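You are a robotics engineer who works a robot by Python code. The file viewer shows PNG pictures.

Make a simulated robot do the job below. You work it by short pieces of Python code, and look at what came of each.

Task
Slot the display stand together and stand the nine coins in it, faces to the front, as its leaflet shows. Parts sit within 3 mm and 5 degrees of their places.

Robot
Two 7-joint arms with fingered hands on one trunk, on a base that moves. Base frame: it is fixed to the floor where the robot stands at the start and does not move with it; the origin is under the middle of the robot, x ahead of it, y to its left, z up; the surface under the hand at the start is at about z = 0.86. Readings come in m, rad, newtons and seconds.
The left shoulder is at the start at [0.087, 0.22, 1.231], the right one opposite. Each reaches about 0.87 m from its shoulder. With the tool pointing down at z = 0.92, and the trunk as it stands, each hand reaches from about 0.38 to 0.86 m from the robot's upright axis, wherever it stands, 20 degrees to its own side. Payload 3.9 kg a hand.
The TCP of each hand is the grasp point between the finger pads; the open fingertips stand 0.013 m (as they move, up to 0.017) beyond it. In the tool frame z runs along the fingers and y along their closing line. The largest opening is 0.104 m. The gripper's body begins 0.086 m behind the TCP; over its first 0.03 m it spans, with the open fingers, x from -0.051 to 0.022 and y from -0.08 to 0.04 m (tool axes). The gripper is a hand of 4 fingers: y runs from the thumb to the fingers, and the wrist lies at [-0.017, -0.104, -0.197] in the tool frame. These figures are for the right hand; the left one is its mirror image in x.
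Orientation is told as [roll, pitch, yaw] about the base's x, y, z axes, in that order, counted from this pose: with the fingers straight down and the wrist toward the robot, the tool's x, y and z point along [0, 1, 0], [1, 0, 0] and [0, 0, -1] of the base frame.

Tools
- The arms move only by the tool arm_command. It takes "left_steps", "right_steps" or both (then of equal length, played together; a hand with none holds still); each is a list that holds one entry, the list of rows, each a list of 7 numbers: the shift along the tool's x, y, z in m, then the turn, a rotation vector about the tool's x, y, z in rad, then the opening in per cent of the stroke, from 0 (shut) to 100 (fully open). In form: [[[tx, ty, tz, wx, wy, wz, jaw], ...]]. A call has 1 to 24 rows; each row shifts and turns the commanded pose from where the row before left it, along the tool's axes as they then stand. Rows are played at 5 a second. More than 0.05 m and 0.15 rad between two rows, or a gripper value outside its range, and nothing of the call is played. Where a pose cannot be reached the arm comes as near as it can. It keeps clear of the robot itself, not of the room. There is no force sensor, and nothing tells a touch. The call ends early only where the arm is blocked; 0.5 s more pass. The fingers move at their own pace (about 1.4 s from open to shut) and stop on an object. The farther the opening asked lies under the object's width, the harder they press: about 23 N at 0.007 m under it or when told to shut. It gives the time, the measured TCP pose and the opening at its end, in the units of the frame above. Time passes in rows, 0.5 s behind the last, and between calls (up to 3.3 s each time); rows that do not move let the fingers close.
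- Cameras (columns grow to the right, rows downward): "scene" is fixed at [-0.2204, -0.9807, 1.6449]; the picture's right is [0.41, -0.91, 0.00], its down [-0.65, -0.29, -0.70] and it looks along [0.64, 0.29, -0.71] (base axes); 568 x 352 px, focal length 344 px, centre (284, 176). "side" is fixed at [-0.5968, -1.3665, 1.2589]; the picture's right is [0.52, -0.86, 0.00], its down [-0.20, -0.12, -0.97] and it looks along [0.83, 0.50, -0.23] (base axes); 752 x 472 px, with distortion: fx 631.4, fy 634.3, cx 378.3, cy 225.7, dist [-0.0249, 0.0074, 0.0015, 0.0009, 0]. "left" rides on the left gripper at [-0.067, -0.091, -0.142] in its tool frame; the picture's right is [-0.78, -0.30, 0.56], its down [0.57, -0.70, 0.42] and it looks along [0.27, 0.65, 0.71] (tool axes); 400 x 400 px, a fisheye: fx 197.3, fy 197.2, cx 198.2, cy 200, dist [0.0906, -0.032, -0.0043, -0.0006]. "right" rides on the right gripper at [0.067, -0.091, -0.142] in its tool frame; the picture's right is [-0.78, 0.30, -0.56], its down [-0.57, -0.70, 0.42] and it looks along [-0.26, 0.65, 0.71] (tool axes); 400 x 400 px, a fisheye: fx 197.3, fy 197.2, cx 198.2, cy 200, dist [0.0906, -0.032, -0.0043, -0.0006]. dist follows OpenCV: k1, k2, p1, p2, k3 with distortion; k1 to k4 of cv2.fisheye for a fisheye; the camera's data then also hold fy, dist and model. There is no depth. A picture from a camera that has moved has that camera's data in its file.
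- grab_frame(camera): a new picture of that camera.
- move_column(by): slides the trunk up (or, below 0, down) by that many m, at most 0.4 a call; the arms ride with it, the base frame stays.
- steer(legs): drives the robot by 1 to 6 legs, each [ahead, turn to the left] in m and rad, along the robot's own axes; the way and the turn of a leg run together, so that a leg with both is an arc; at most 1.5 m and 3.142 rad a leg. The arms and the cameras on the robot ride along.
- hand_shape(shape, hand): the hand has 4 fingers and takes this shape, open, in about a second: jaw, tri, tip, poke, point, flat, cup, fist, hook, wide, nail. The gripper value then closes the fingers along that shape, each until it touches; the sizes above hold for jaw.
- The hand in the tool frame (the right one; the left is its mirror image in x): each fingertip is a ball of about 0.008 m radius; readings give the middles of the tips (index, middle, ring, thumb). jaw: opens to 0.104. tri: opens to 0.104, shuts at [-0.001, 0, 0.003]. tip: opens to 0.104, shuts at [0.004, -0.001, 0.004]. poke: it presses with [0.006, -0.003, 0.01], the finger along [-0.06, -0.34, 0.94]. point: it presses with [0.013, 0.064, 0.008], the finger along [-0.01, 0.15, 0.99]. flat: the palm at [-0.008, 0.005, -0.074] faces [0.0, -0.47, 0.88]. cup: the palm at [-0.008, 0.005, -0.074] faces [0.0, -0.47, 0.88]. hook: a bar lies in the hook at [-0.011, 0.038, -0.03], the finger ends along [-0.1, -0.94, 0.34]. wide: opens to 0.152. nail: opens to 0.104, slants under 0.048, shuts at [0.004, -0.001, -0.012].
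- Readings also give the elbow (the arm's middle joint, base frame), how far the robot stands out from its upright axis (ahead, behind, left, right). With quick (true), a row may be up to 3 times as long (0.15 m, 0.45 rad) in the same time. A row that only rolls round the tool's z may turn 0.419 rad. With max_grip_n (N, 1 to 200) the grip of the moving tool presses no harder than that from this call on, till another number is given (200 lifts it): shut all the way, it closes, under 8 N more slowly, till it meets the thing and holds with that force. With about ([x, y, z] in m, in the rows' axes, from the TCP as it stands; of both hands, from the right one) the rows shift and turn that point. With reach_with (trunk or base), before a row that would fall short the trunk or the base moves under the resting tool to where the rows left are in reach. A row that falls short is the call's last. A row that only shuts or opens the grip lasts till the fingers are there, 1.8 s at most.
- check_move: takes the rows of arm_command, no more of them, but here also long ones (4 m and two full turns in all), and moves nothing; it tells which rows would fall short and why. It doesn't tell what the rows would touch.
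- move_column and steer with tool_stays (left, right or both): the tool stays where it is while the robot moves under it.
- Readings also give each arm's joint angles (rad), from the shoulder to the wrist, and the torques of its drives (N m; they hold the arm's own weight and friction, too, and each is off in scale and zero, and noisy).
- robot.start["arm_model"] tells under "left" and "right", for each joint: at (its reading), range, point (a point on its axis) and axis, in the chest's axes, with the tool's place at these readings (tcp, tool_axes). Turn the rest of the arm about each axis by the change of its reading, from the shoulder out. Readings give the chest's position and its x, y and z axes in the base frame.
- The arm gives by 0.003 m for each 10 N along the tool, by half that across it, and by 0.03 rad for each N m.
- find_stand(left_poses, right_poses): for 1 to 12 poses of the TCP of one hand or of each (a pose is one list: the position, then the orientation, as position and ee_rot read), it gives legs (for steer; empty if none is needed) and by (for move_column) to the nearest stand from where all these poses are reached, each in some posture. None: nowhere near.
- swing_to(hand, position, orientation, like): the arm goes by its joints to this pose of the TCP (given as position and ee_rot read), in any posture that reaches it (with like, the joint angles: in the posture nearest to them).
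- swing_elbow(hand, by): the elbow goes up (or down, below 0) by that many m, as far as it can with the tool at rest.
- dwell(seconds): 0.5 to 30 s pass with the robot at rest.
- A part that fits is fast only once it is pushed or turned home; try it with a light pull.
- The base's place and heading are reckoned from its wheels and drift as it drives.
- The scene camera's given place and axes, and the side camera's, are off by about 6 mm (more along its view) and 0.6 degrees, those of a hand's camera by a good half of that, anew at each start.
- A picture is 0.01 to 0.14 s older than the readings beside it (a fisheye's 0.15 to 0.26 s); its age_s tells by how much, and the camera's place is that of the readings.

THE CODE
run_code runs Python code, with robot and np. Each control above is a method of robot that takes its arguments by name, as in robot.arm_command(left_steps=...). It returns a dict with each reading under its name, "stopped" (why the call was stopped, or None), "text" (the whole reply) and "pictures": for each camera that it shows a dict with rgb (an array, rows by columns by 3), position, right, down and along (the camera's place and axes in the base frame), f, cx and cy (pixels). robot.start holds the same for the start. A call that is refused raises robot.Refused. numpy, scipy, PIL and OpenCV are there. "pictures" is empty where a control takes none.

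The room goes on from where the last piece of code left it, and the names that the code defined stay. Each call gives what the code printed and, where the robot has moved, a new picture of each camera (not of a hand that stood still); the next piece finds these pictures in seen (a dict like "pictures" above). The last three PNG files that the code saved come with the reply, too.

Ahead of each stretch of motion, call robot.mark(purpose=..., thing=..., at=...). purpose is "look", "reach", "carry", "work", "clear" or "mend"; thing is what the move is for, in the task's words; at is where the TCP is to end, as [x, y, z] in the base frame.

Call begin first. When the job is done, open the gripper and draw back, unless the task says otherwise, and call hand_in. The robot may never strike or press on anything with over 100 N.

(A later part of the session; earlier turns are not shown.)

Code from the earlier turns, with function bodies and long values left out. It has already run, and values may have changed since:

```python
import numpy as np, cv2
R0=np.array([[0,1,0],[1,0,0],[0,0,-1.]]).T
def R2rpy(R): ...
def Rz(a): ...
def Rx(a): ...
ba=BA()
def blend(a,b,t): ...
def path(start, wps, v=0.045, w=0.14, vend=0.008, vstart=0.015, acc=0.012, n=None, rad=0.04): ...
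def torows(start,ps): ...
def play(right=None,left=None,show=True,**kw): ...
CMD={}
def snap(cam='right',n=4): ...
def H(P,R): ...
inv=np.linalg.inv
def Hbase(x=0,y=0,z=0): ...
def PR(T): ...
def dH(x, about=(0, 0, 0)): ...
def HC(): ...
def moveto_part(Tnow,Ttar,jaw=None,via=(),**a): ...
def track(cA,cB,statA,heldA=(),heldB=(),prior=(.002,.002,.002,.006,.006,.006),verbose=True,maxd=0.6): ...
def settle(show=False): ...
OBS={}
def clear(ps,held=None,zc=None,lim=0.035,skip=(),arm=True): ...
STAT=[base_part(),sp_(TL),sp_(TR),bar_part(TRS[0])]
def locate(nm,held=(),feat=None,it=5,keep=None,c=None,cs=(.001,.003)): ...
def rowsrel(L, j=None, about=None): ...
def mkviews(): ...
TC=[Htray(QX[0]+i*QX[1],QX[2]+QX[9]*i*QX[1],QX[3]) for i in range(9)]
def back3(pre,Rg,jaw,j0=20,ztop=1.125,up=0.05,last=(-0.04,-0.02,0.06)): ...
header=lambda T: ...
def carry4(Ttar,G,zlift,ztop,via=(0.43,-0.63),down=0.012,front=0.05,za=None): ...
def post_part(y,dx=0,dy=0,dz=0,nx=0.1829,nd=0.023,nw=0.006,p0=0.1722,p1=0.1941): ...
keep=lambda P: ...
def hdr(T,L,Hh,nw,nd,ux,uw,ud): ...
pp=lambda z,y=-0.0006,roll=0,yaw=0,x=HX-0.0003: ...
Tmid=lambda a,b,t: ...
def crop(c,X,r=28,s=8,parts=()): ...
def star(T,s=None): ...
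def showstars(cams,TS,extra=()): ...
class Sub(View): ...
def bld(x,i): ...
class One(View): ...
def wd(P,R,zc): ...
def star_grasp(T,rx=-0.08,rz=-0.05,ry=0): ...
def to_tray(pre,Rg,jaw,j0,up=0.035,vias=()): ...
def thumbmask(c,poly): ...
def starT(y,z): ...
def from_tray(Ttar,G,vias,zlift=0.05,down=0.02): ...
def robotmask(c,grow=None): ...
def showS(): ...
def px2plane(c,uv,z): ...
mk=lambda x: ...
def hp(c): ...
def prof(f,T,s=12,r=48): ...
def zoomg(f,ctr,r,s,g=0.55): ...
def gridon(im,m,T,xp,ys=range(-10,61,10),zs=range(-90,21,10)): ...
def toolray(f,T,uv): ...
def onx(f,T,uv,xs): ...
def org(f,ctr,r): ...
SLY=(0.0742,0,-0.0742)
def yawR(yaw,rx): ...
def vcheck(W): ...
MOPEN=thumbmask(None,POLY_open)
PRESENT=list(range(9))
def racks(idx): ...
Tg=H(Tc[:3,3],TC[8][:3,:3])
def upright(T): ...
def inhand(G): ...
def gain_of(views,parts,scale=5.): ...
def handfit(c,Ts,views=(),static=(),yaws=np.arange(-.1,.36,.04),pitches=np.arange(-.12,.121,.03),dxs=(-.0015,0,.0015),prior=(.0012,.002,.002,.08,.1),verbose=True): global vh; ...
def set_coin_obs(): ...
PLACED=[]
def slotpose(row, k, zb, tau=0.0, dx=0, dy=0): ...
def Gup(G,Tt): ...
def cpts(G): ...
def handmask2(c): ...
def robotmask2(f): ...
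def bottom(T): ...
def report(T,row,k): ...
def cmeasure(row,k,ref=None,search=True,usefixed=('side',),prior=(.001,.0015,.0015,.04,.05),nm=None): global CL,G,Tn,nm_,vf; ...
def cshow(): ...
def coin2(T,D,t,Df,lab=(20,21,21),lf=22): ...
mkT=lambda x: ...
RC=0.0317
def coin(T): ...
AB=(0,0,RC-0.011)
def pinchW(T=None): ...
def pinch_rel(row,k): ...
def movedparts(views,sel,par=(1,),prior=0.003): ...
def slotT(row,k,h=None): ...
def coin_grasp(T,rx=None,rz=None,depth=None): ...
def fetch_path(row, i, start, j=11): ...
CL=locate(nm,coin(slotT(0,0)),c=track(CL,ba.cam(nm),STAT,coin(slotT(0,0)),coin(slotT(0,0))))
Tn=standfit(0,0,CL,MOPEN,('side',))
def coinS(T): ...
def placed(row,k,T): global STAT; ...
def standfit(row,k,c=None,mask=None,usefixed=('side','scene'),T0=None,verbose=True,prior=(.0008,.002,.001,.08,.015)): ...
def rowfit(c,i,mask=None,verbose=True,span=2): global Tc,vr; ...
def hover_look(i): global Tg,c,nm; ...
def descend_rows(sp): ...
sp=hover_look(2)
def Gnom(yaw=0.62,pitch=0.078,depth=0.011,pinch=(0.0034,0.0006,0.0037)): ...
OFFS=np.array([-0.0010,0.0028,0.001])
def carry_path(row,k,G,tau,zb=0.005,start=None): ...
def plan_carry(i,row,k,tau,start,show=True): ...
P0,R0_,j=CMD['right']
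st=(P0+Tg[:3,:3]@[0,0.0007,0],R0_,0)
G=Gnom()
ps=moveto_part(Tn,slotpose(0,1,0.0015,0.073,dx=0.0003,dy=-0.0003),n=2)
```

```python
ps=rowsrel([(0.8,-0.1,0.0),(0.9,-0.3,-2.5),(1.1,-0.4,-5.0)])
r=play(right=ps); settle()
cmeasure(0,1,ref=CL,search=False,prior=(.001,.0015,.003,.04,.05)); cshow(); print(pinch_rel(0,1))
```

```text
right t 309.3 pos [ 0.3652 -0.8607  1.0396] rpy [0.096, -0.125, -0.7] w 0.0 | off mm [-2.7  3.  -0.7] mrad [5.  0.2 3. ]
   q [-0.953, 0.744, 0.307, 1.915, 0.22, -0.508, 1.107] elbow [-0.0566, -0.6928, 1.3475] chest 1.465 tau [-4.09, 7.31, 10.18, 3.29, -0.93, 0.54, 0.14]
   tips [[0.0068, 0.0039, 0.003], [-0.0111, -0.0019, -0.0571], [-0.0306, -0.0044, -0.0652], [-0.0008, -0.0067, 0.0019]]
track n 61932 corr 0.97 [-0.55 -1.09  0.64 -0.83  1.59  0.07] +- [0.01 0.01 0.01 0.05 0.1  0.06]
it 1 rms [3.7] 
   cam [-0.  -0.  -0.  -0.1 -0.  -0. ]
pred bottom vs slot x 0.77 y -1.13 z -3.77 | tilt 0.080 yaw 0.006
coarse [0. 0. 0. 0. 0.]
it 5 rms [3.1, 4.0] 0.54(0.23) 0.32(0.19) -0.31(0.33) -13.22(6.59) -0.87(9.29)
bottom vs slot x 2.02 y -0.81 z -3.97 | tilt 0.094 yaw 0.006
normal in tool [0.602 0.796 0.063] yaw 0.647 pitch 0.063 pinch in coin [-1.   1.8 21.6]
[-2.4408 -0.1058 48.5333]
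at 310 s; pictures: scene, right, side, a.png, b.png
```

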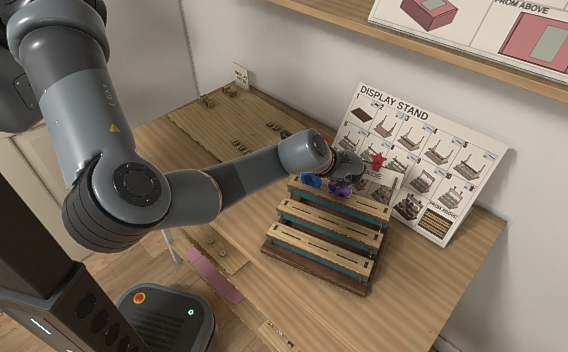

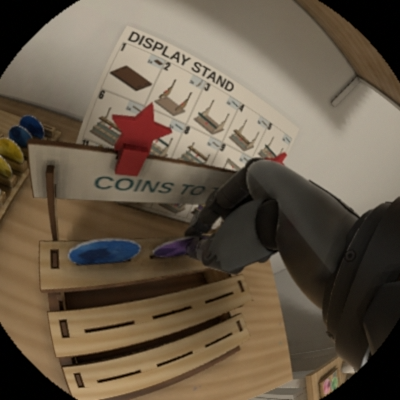

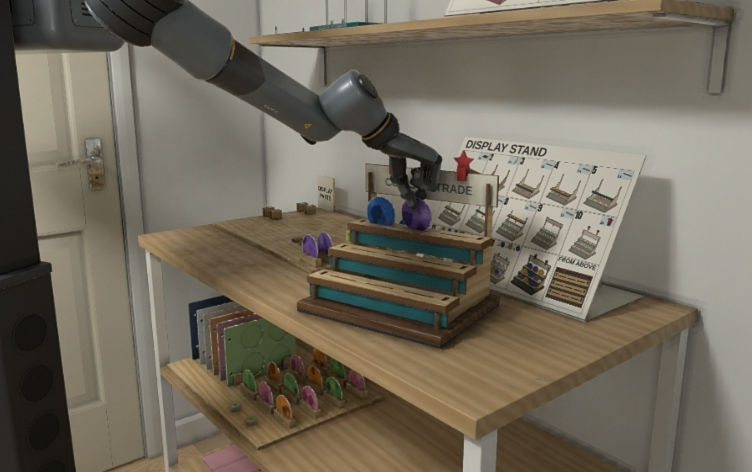

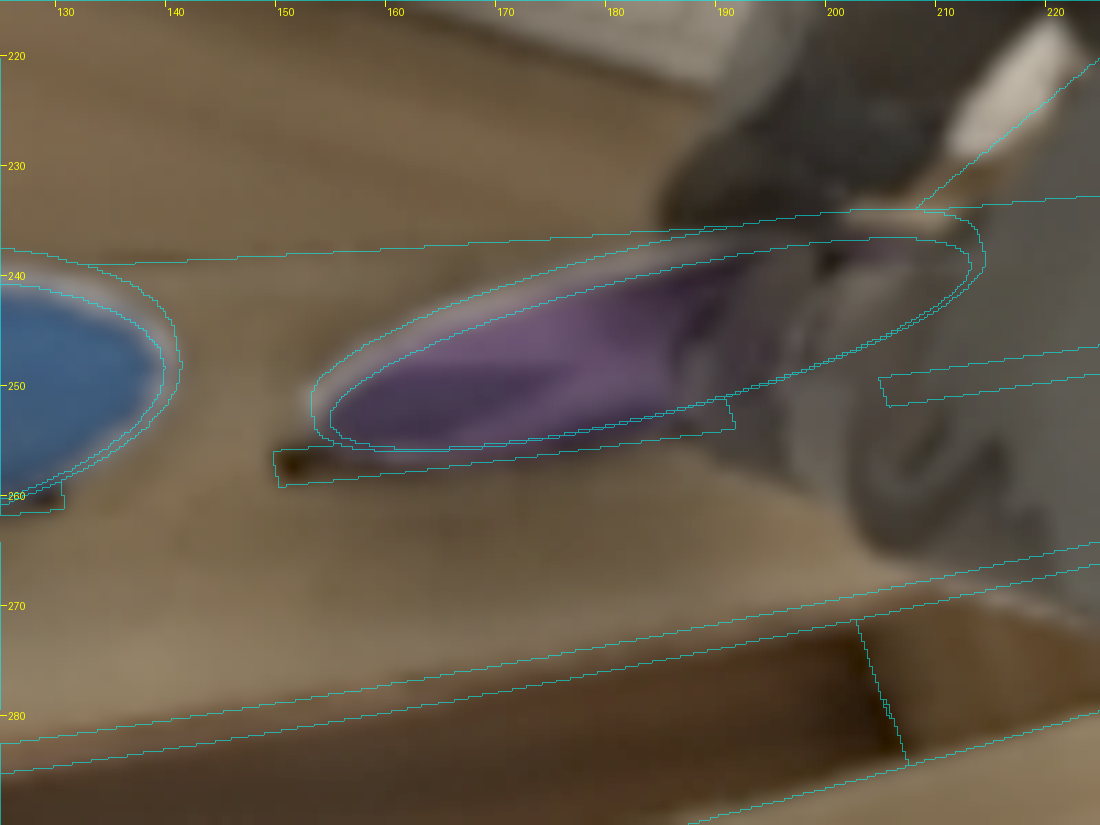

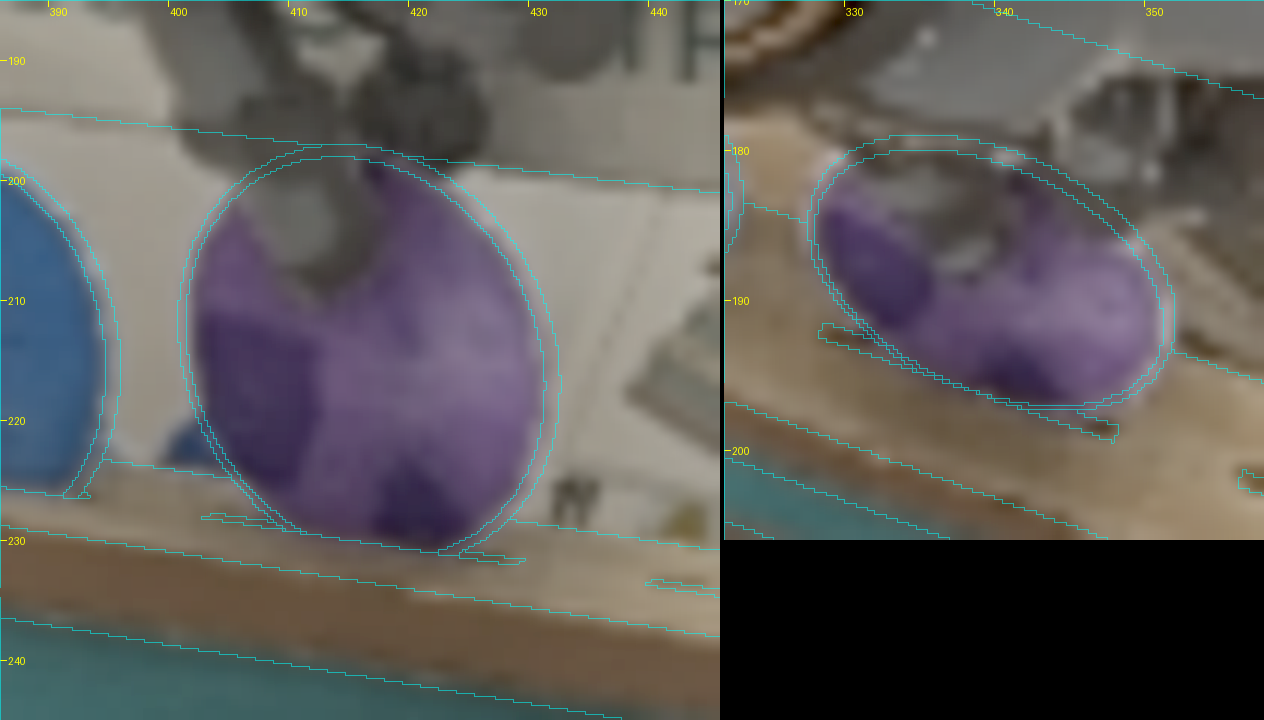

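```python
def seat(row,k,dx,dy,dz,dp):
    global G
    ps=rowsrel([(dx*.45,dy*.5,dz*.25,0,dp*.45,0),(dx*.8,dy,dz*.65,0,dp*.8,0),(dx,dy,dz,0,dp,0)],about=pinchW())
    clear(ps,arm=False,lim=0.02); r=play(right=ps); settle()
    tau=bottom(HC()@G)[1]; G=G@dH([0,0,0,0,tau,0],AB)
    cmeasure(row,k,ref=CL,search=False,prior=(.001,.0015,.002,.02,.03)); cshow()
seat(0,1,4.4,0.6,-8.8,-80)
```

```text
rows 3 near: {'hand/header': (7, 3)}
right t 310.8 pos [ 0.372  -0.8591  1.034 ] rpy [0.141, -0.188, -0.707] w 0.0 | off mm [-0.   4.3  2.8] mrad [2.2 3.3 3.3]
   q [-0.906, 0.648, 0.305, 1.871, 0.14, -0.424, 1.094] elbow [-0.0626, -0.6767, 1.3255] chest 1.4664 tau [-5.04, 6.86, 8.09, 3.47, -0.67, 0.35, 0.15]
   tips [[0.0064, 0.0036, 0.004], [-0.0111, -0.0019, -0.0571], [-0.0306, -0.0044, -0.0652], [0.0003, -0.0067, 0.0022]]
track n 56614 corr 0.92 [-0.08 -1.26  0.15 -1.44 -1.09  0.35] +- [0.01 0.01 0.01 0.06 0.11 0.07]
it 3 rms [3.6] 
   cam [ 0.2  0.  -0.1  0.5 -0.7  1.4]
pred bottom vs slot x 2.24 y 0.88 z -11.80 | tilt -0.000 yaw 0.007
coarse [0. 0. 0. 0. 0.]
it 4 rms [3.1, 4.2] 0.54(0.20) -0.05(0.19) 0.77(0.35) 1.58(4.96) 23.51(7.57)
bottom vs slot x 2.70 y 0.84 z -11.03 | tilt -0.002 yaw 0.030
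normal in tool [0.604 0.761 0.237] yaw 0.671 pitch 0.239 pinch in coin [-1.6  2.1 20.5]
at 311 s; pictures: scene, right, side, a.png, b.png
```

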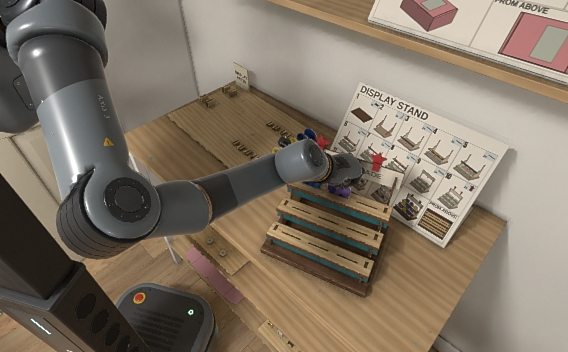

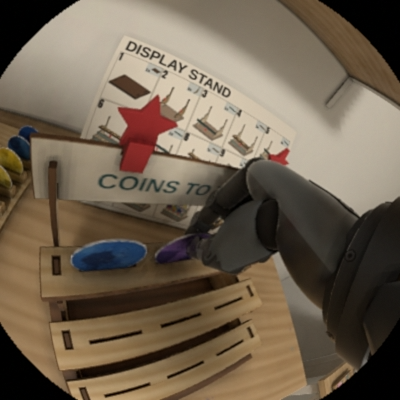

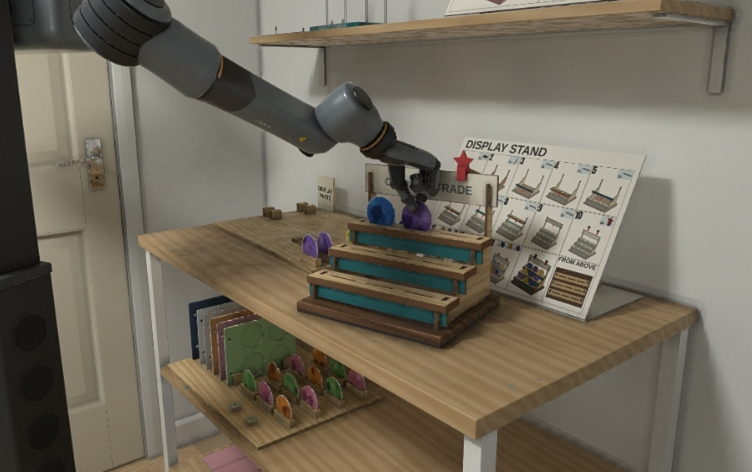

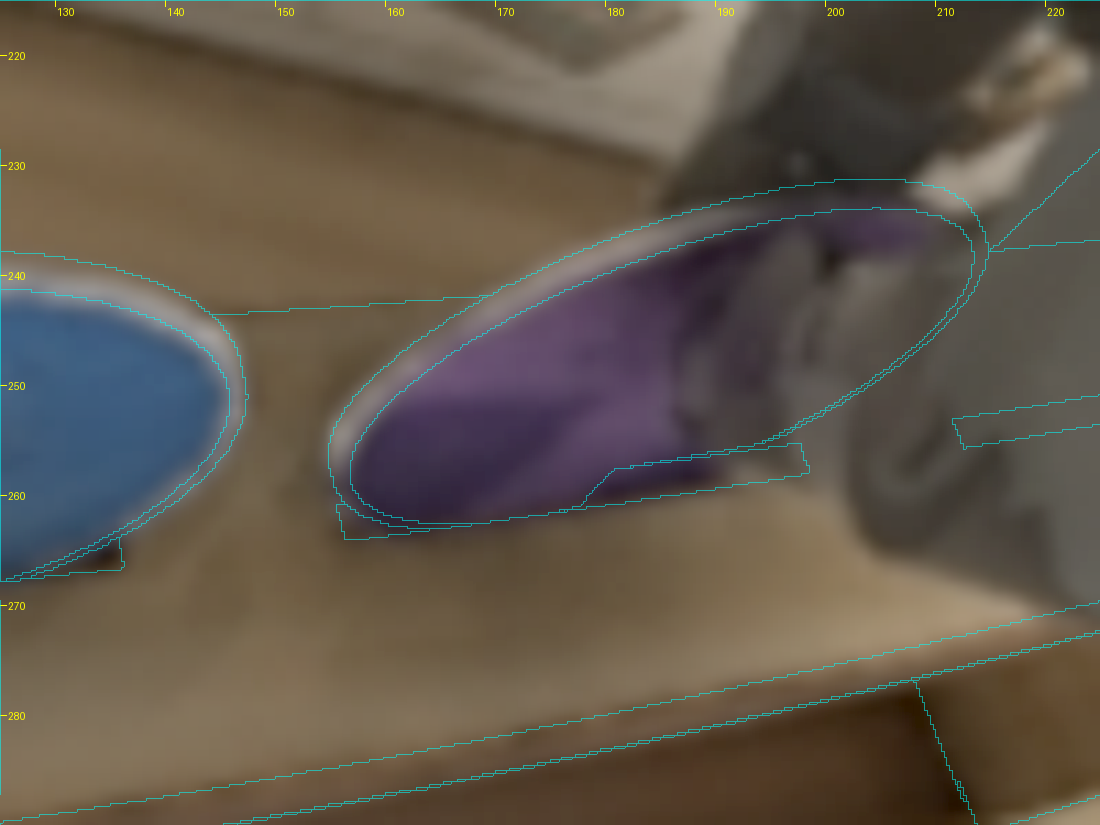

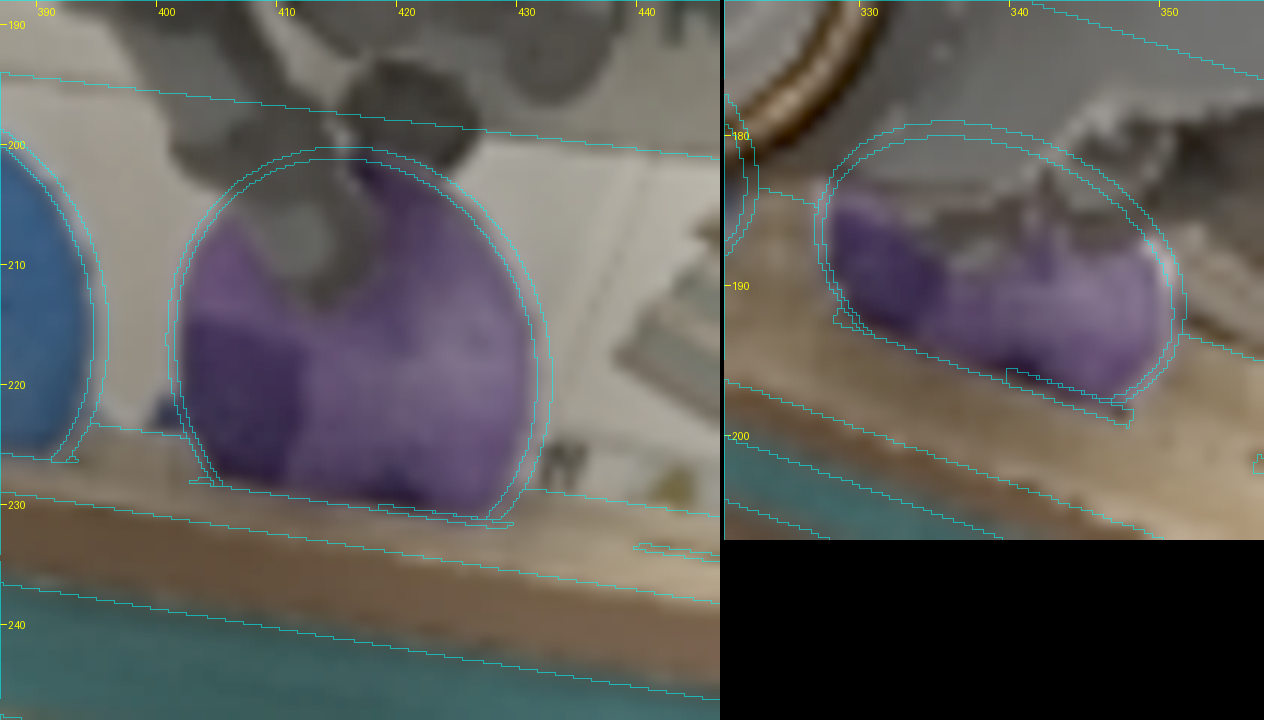

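```python
def release(row,k,dx=0,dy=0,dz=0.6):
    global CL,Tn
    rp=rowsrel([(dx,dy,min(dz,0)),(dx,dy,dz)]) if abs(dx)+abs(dy)>0 else rowsrel([(0,0,dz)]); P1,R1,_=rp[-1]; rp[-1]=(P1,R1,0); rp+=[(P1,R1,5),(P1,R1,11)]
    rp=rp[:-3]+rp[-2:]
    r=play(right=rp); settle()
    nm=snap(); CL=locate(nm,coin(slotT(row,k)),c=track(CL,ba.cam(nm),STAT,coin(slotT(row,k)),coin(slotT(row,k))))
    Tn=standfit(row,k,CL,MOPEN,('side',)); cshow()
robot.mark(purpose='clear',thing='purple coin',at=list(map(float,CMD['right'][0]+[0,0,0.034])))
release(0,1,dx=-1.3,dz=0.3)
```

```text
right t 312.9 pos [ 0.3695 -0.8597  1.0323] rpy [0.142, -0.189, -0.707] w 0.0103 | off mm [-1.2  3.6  0.8] mrad [2.3 1.9 3.5]
   q [-0.913, 0.644, 0.305, 1.873, 0.14, -0.421, 1.094] elbow [-0.0617, -0.6728, 1.3266] chest 1.4656 tau [-4.66, 8.02, 9.9, 3.85, -0.86, 0.58, 0.15]
   tips [[0.0076, 0.0126, 0.0047], [-0.0113, -0.0031, -0.0478], [-0.0303, -0.0072, -0.0557], [-0.0007, -0.0141, 0.0025]]
track n 61460 corr 0.97 [-1.08  0.81 -0.32 -2.78  0.18  2.52] +- [0.01 0.01 0.01 0.06 0.1  0.07]
it 1 rms [3.5] 
   cam [-0.  -0.   0.   0.1 -0.3 -0.1]
it 5 rms [2.9, 4.2] 0.49(0.41) 1.34(0.23) 0.03(0.29) 4.80(9.03) -7.32(9.58)
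coin 0 1 centre off mm [0.62 1.34 0.03] bottom vs slot x 0.46 y 1.34 z -11.97 | tilt -0.005 yaw -0.007
at 313 s; pictures: scene, right, side, a.png, b.png
```

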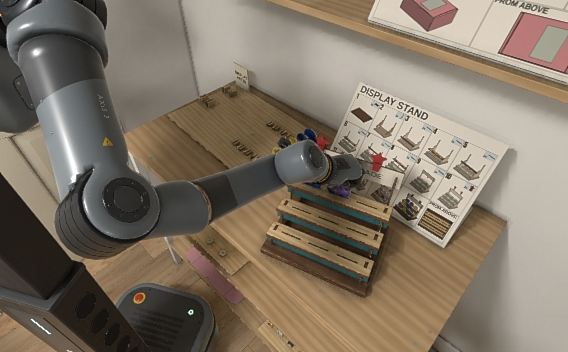

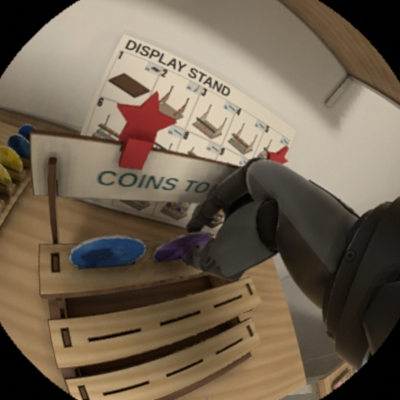

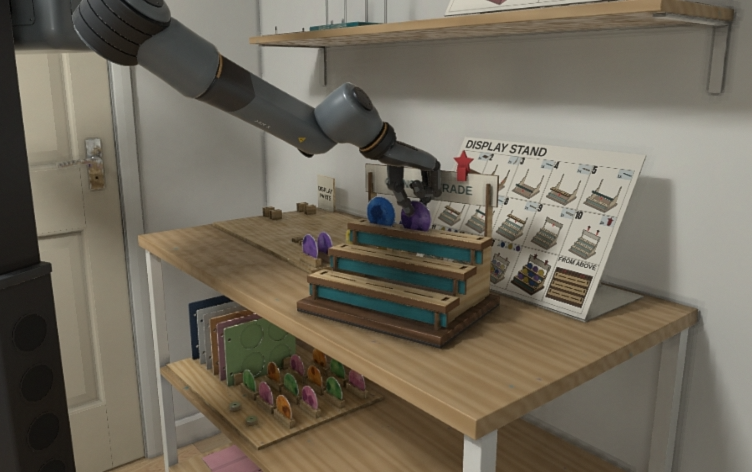

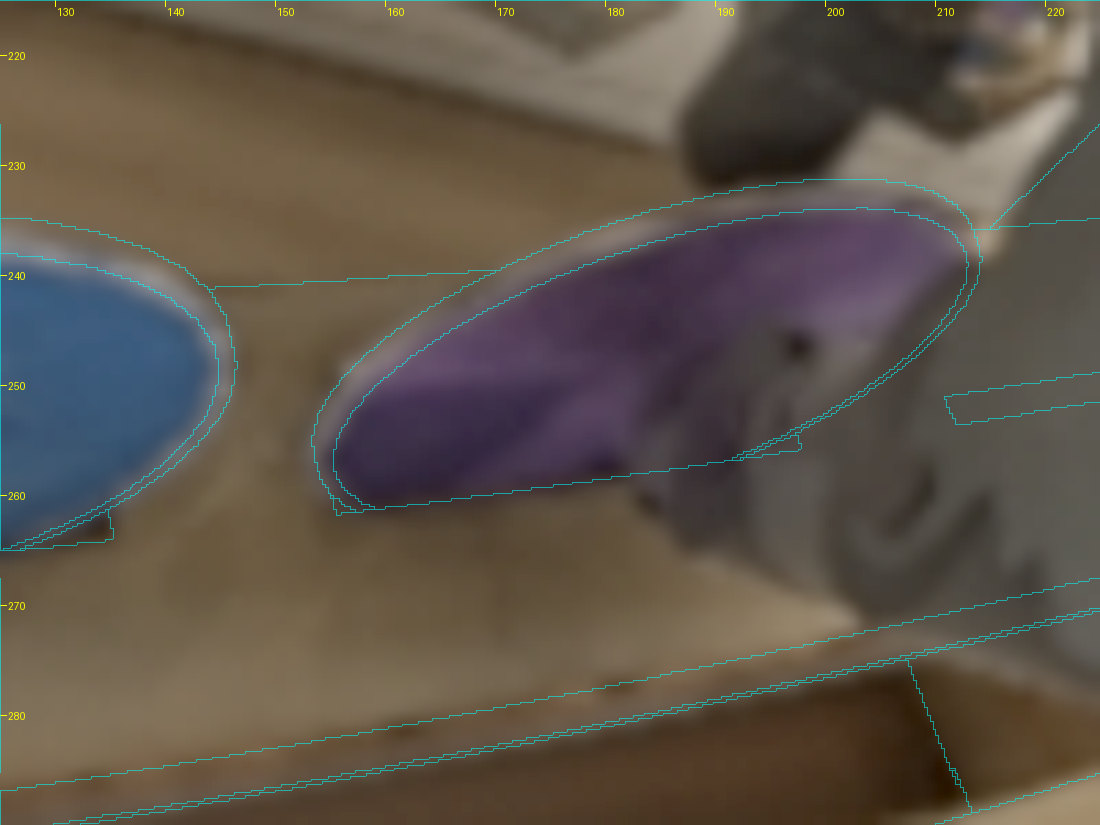

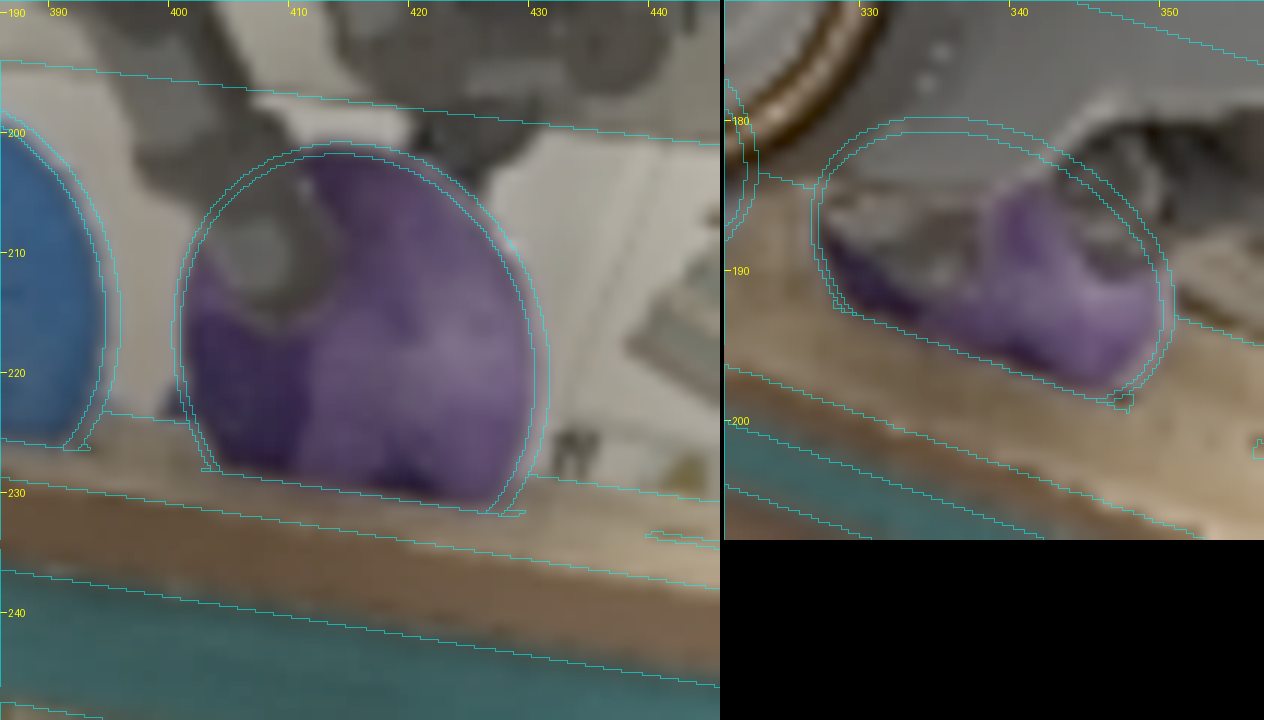

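```python
placed(0,1,Tn)
def go_fetch(row,i,name):
    global sp
    ps=fetch_path(row,i,CMD['right'])
    C0=CMD['right']; CMD['right']=ps[1]
    try: clear(ps[2:],lim=0.02)
    finally: CMD['right']=C0
    t=robot.check_move(right_steps=[torows(CMD['right'],ps)])['text']; print(len(ps),t[:60]); assert t.startswith('every'); return ps
ps=go_fetch(0,5,'yellow coin')
for p in ps: print(np.round(p[0],3),np.round(R2rpy(p[1]),2))
```

```text
rows 12 near: {'hand/header': (14, 1), 'hand/coinS00': (14, 1), 'hand/coinS01': (11, 1), 'hand/star2': (18, 2), 'hand/star2f': (14, 2), 'hand/coin5': (10, 12), 'hand/coin5b': (19, 12)}
   min wrist-shoulder 0.317 max 0.523
14 every row is in reach
right fingertips at the last pose, as 
[ 0.37  -0.863  1.05 ] [ 0.14 -0.19 -0.71]
[ 0.369 -0.85   1.066] [ 0.14 -0.19 -0.7 ]
[ 0.366 -0.815  1.066] [ 0.14 -0.19 -0.66]
[ 0.361 -0.771  1.066] [ 0.14 -0.19 -0.61]
[ 0.355 -0.727  1.062] [ 0.12 -0.17 -0.51]
[ 0.354 -0.684  1.053] [ 0.1  -0.14 -0.41]
[ 0.378 -0.651  1.038] [ 0.08 -0.11 -0.43]
[ 0.413 -0.628  1.021] [ 0.06 -0.08 -0.5 ]
[ 0.454 -0.619  1.006] [ 0.04 -0.07 -0.59]
[ 0.496 -0.626  0.994] [ 0.04 -0.06 -0.69]
[ 0.538 -0.634  0.982] [ 0.04 -0.06 -0.78]
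[ 0.573 -0.641  0.973] [ 0.04 -0.06 -0.86]
[ 0.597 -0.647  0.964] [ 0.04 -0.06 -0.92]
[ 0.606 -0.651  0.954] [ 0.04 -0.06 -0.96]
at 313 s; pictures: scene, side
```

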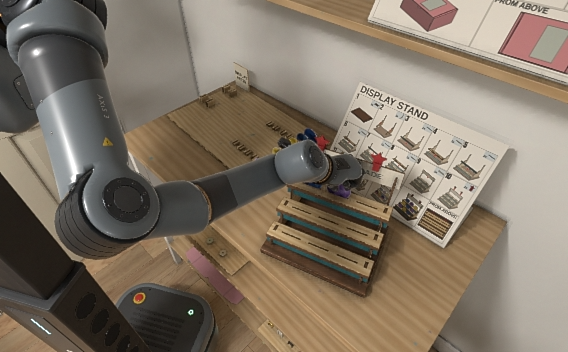

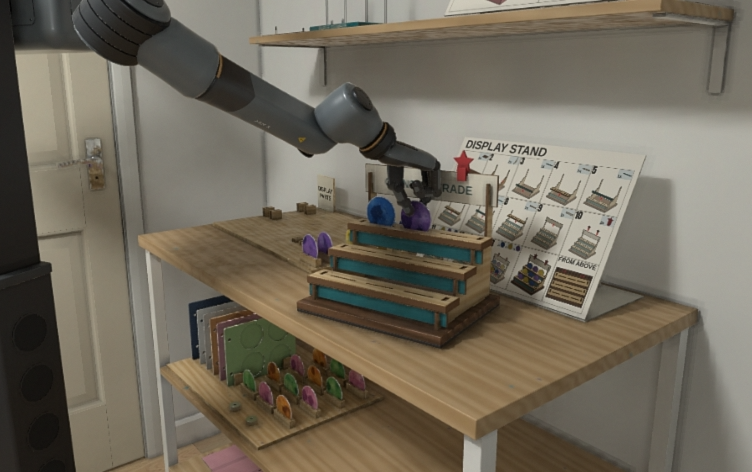

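```python
robot.mark(purpose='reach',thing='yellow coin',at=list(map(float,coin_grasp(TC[5])[0])))
r=play(right=ps); settle()
sp=hover_look(5)
dr=descend_rows(sp); st=(dr[-1][0],dr[-1][1],0)
ps=plan_carry(5,0,2,0.12,st,show=False)
print(len(ps),robot.check_move(right_steps=[torows(CMD['right'],dr+ps)])['text'][:100])
for kk in PLACED: standfit(*kk,verbose=False)
```

```text
right t 316.7 pos [ 0.6043 -0.6476  0.9535] rpy [0.038, -0.062, -0.957] w 0.0115 | off mm [-2.   3.1 -1. ] mrad [0.9 2.1 2.3]
   q [0.033, 0.319, -0.082, 1.382, -0.367, -1.129, 1.37] elbow [0.1722, -0.571, 1.1903] chest 1.4651 tau [12.05, 6.1, 4.43, 5.92, -1.26, 0.36, 0.14]
   tips [[0.0076, 0.0126, 0.0047], [-0.0115, -0.0048, -0.0456], [-0.0296, -0.0067, -0.0541], [-0.0007, -0.0141, 0.0025]]
coarse [-1.  0.  0.]
it 4 rms [3.1] -0.49(0.04) 0.27(0.10) 1.20(0.13) -0.52(4.11) -0.83(0.42) -9.58(11.18)
pinch in coin: seen [ 0.5  1.1 50.9] cmd [ 4.3 -1.4 51.5]  want z 21.2
rows 15 near: {'part/coin4': (18, 2), 'part/shelf3': (4, 15), 'part/step3L': (17, 9), 'part/coinS00': (19, 8), 'part/coinS01': (14, 15), 'hand/coinS01': (18, 12), 'hand/star1f': (11, 15), 'hand/header': (14, 15), 'hand/star1': (14, 15)}
   min wrist-shoulder 0.322 max 0.497
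18 every row is in reach
right fingertips at the last pose, as now bent (base frame): [[0.373, -0.934, 
coin 0 0 centre off mm [0.3  0.52 0.7 ] bottom vs slot x 0.07 y 0.52 z -11.30 | tilt -0.007 yaw -0.004
coin 0 1 centre off mm [-0.04  0.89  0.84] bottom vs slot x 0.28 y 0.89 z -11.16 | tilt 0.010 yaw -0.003
at 317 s; pictures: scene, right, side, a.png
```

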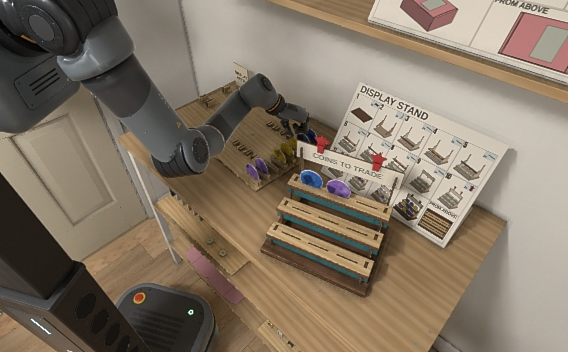

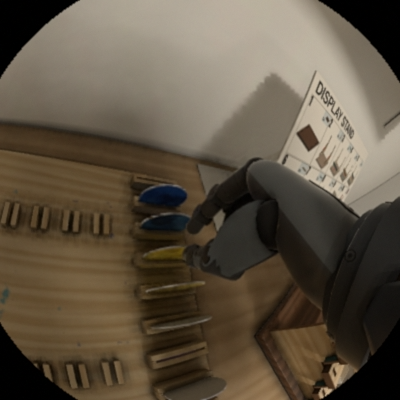

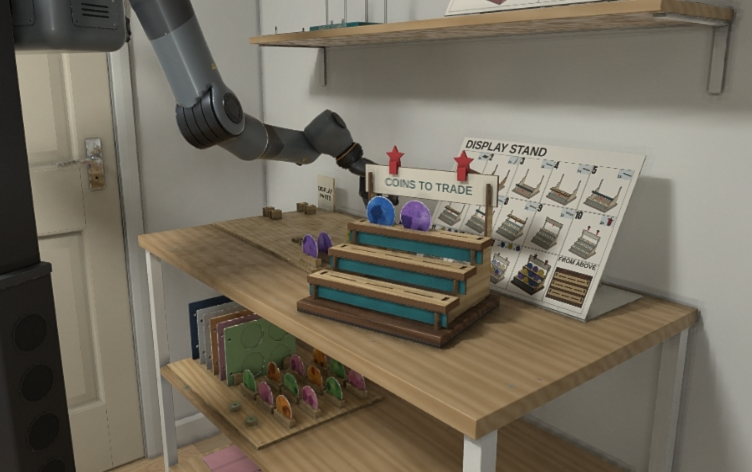

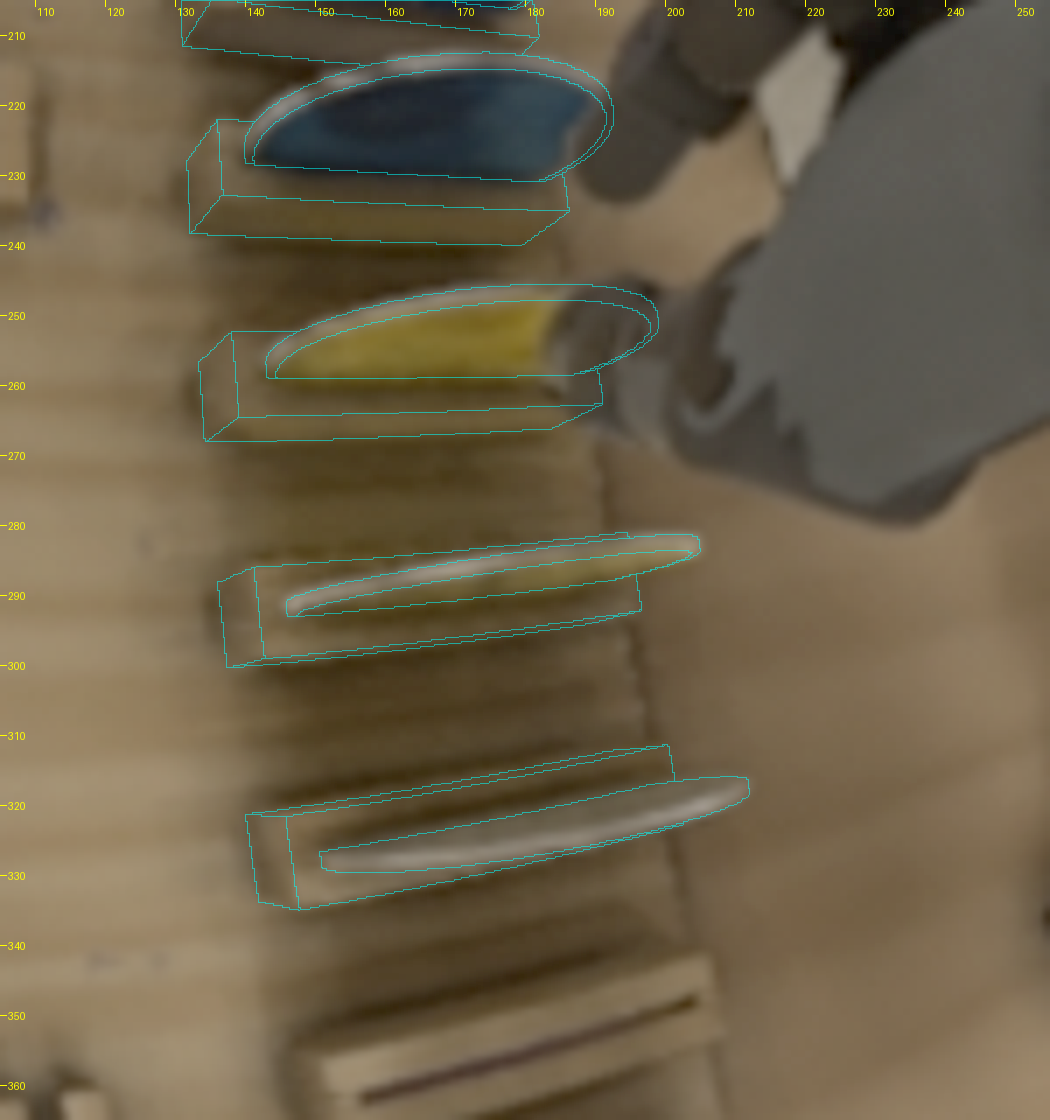

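```python
def take_and_carry(i,row,k,name,dr,ps):
    global G
    st=(dr[-1][0],dr[-1][1],0)
    r=play(right=dr+[(st[0],st[1],9),st],max_grip_n=8)
    PRESENT.remove(i); set_coin_obs()
    robot.mark(purpose='carry',thing=name,at=list(map(float,PR(slotT(row,k)@inv(Gnom()))[0])))
    r=play(right=ps); settle()
    G=Gnom(); cmeasure(row,k); cshow()
take_and_carry(5,0,2,'yellow coin',dr,ps)
```

```text
right t 319.4 pos [ 0.6037 -0.6478  0.9256] rpy [0.038, -0.062, -0.957] w 0.0 | off mm [-1.7  3.7  0.8] mrad [0.9 2.1 2.3]
   q [0.051, 0.309, -0.096, 1.272, -0.398, -1.051, 1.424] elbow [0.1819, -0.5653, 1.1915] chest 1.4651 tau [12.48, 5.71, 3.98, 5.47, -1.25, 0.34, 0.18]
   tips [[0.0065, 0.0042, 0.0035], [-0.0118, -0.003, -0.0471], [-0.0296, -0.0072, -0.0558], [-0.0002, -0.005, 0.0013]]
right t 323.5 pos [ 0.3596 -0.9339  1.0495] rpy [0.115, -0.16, -0.678] w 0.0 | off mm [-0.3  2.5  0.5] mrad [-0.3  1.3  4.5]
   q [-1.005, 0.932, 0.316, 1.7, 0.353, -0.258, 1.15] elbow [-0.0402, -0.726, 1.3863] chest 1.4656 tau [-4.74, 8.22, 11.1, 1.76, -0.72, 0.44, 0.12]
   tips [[0.007, 0.0049, 0.0042], [-0.0112, -0.0019, -0.0565], [-0.0296, -0.0057, -0.0642], [-0.0006, -0.0058, 0.0017]]
it 5 rms [3.7] 
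   cam [ 1.5 -0.8 -0.2 -1.1 -0.2 -0.3]
pred bottom vs slot x 0.11 y 0.13 z 5.43 | tilt 0.119 yaw 0.002
coarse [-1.  0.  0. 20. 40.]
it 4 rms [2.7, 4.0] -1.00(0.19) -0.98(0.21) -1.15(0.30) 22.26(4.66) 22.16(7.84)
bottom vs slot x -1.91 y -0.79 z 4.05 | tilt 0.097 yaw 0.024
normal in tool [0.596 0.797 0.1  ] yaw 0.642 pitch 0.100 pinch in coin [-0.   1.5 22.5]
at 324 s; pictures: scene, right, side, a.png, b.png
```

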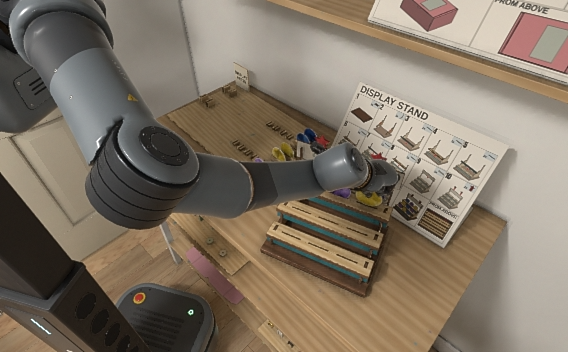

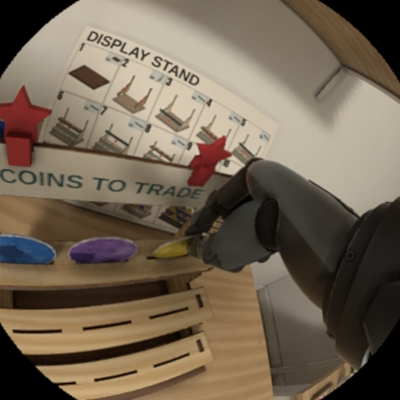

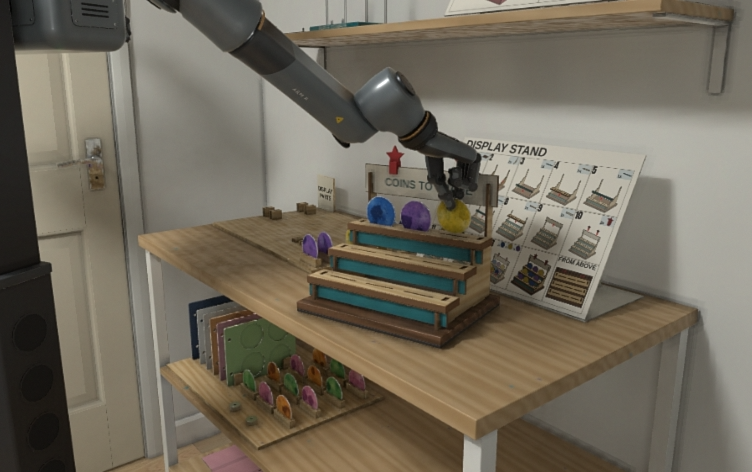

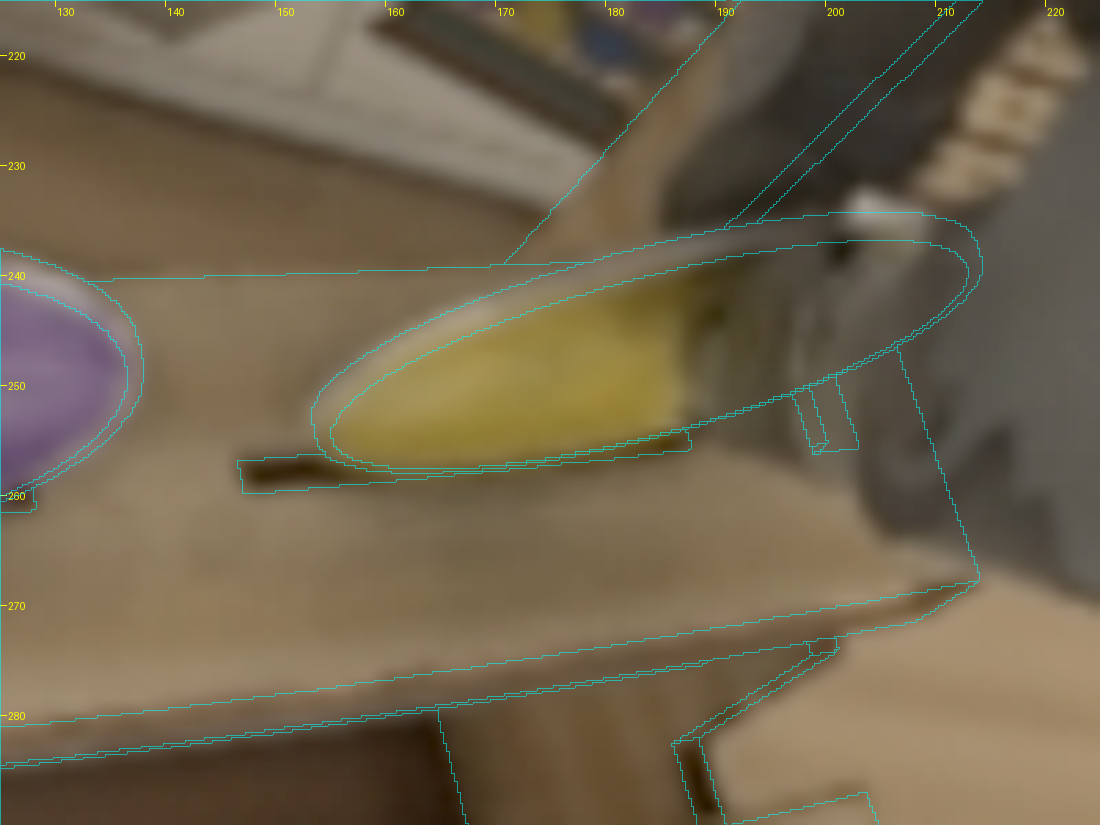

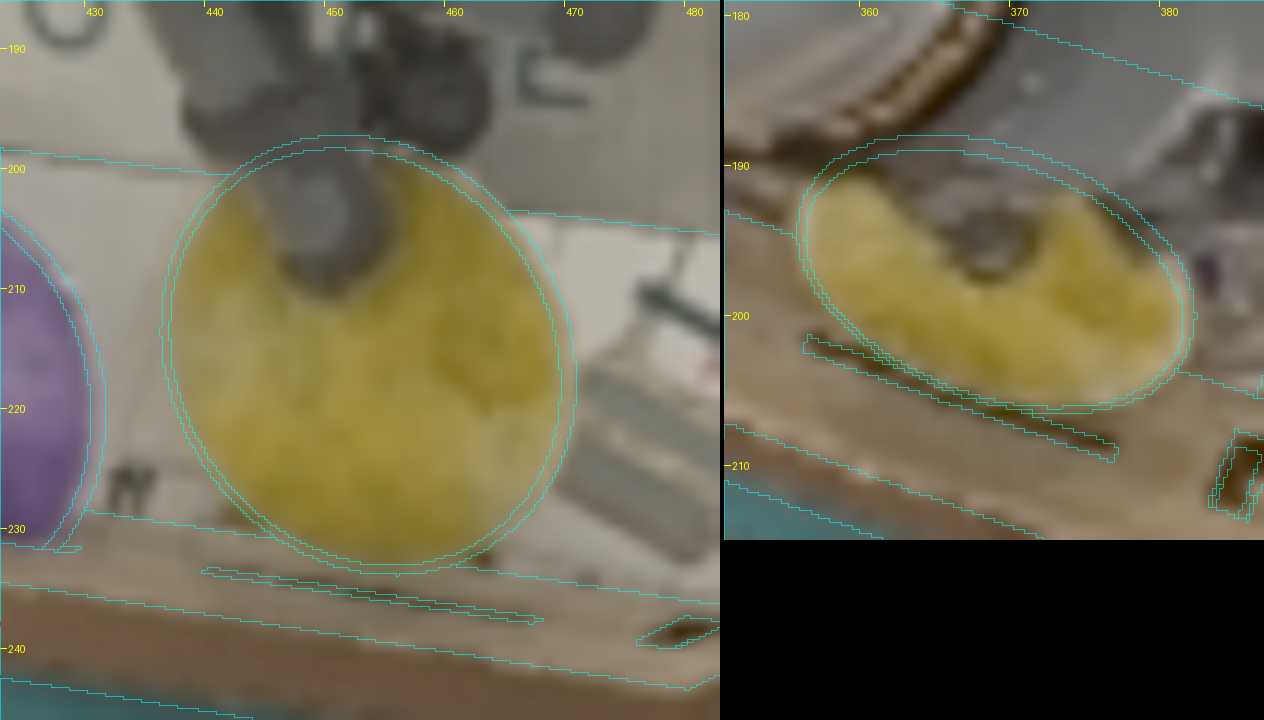

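```python
ps=moveto_part(Tn,slotpose(0,2,0.0018,0.105,dx=0.0002,dy=-0.0006),n=2)
clear(ps,arm=False,lim=0.02)
r=play(right=ps); settle()
cmeasure(0,2,ref=CL,search=False); cshow()
```

```text
rows 2 near: {'hand/header': (12, 2), 'hand/star1': (13, 2), 'hand/star1f': (10, 2)}
right t 324.6 pos [ 0.3588 -0.9328  1.047 ] rpy [0.12, -0.162, -0.705] w 0.0 | off mm [-2.6  3.4  0.3] mrad [2.6 4.5 2.7]
   q [-0.986, 0.901, 0.319, 1.703, 0.333, -0.284, 1.155] elbow [-0.0395, -0.7236, 1.3786] chest 1.4656 tau [-4.33, 8.55, 11.5, 2.19, -0.77, 0.47, 0.17]
   tips [[0.007, 0.0049, 0.0042], [-0.0112, -0.0019, -0.0565], [-0.0296, -0.0057, -0.0642], [-0.0006, -0.0058, 0.0017]]
track n 67436 corr 0.97 [-0.07 -1.29  0.94 -1.06 -0.11  1.47] +- [0.01 0.01 0.01 0.05 0.09 0.06]
it 2 rms [3.7] 
   cam [ 0.1  0.  -0.1  0.2  0.8  0.4]
pred bottom vs slot x -0.69 y 0.17 z 1.61 | tilt 0.103 yaw 0.000
coarse [0. 0. 0. 0. 0.]
it 1 rms [3.0, 4.1] 0.03(0.21) 0.06(0.26) 0.01(0.33) 0.25(4.97) -0.01(8.49)
bottom vs slot x -0.68 y 0.23 z 1.62 | tilt 0.103 yaw 0.000
normal in tool [0.596 0.797 0.1  ] yaw 0.642 pitch 0.100 pinch in coin [-0.1  1.4 22.5]
at 325 s; pictures: scene, side, a.png, b.png
```

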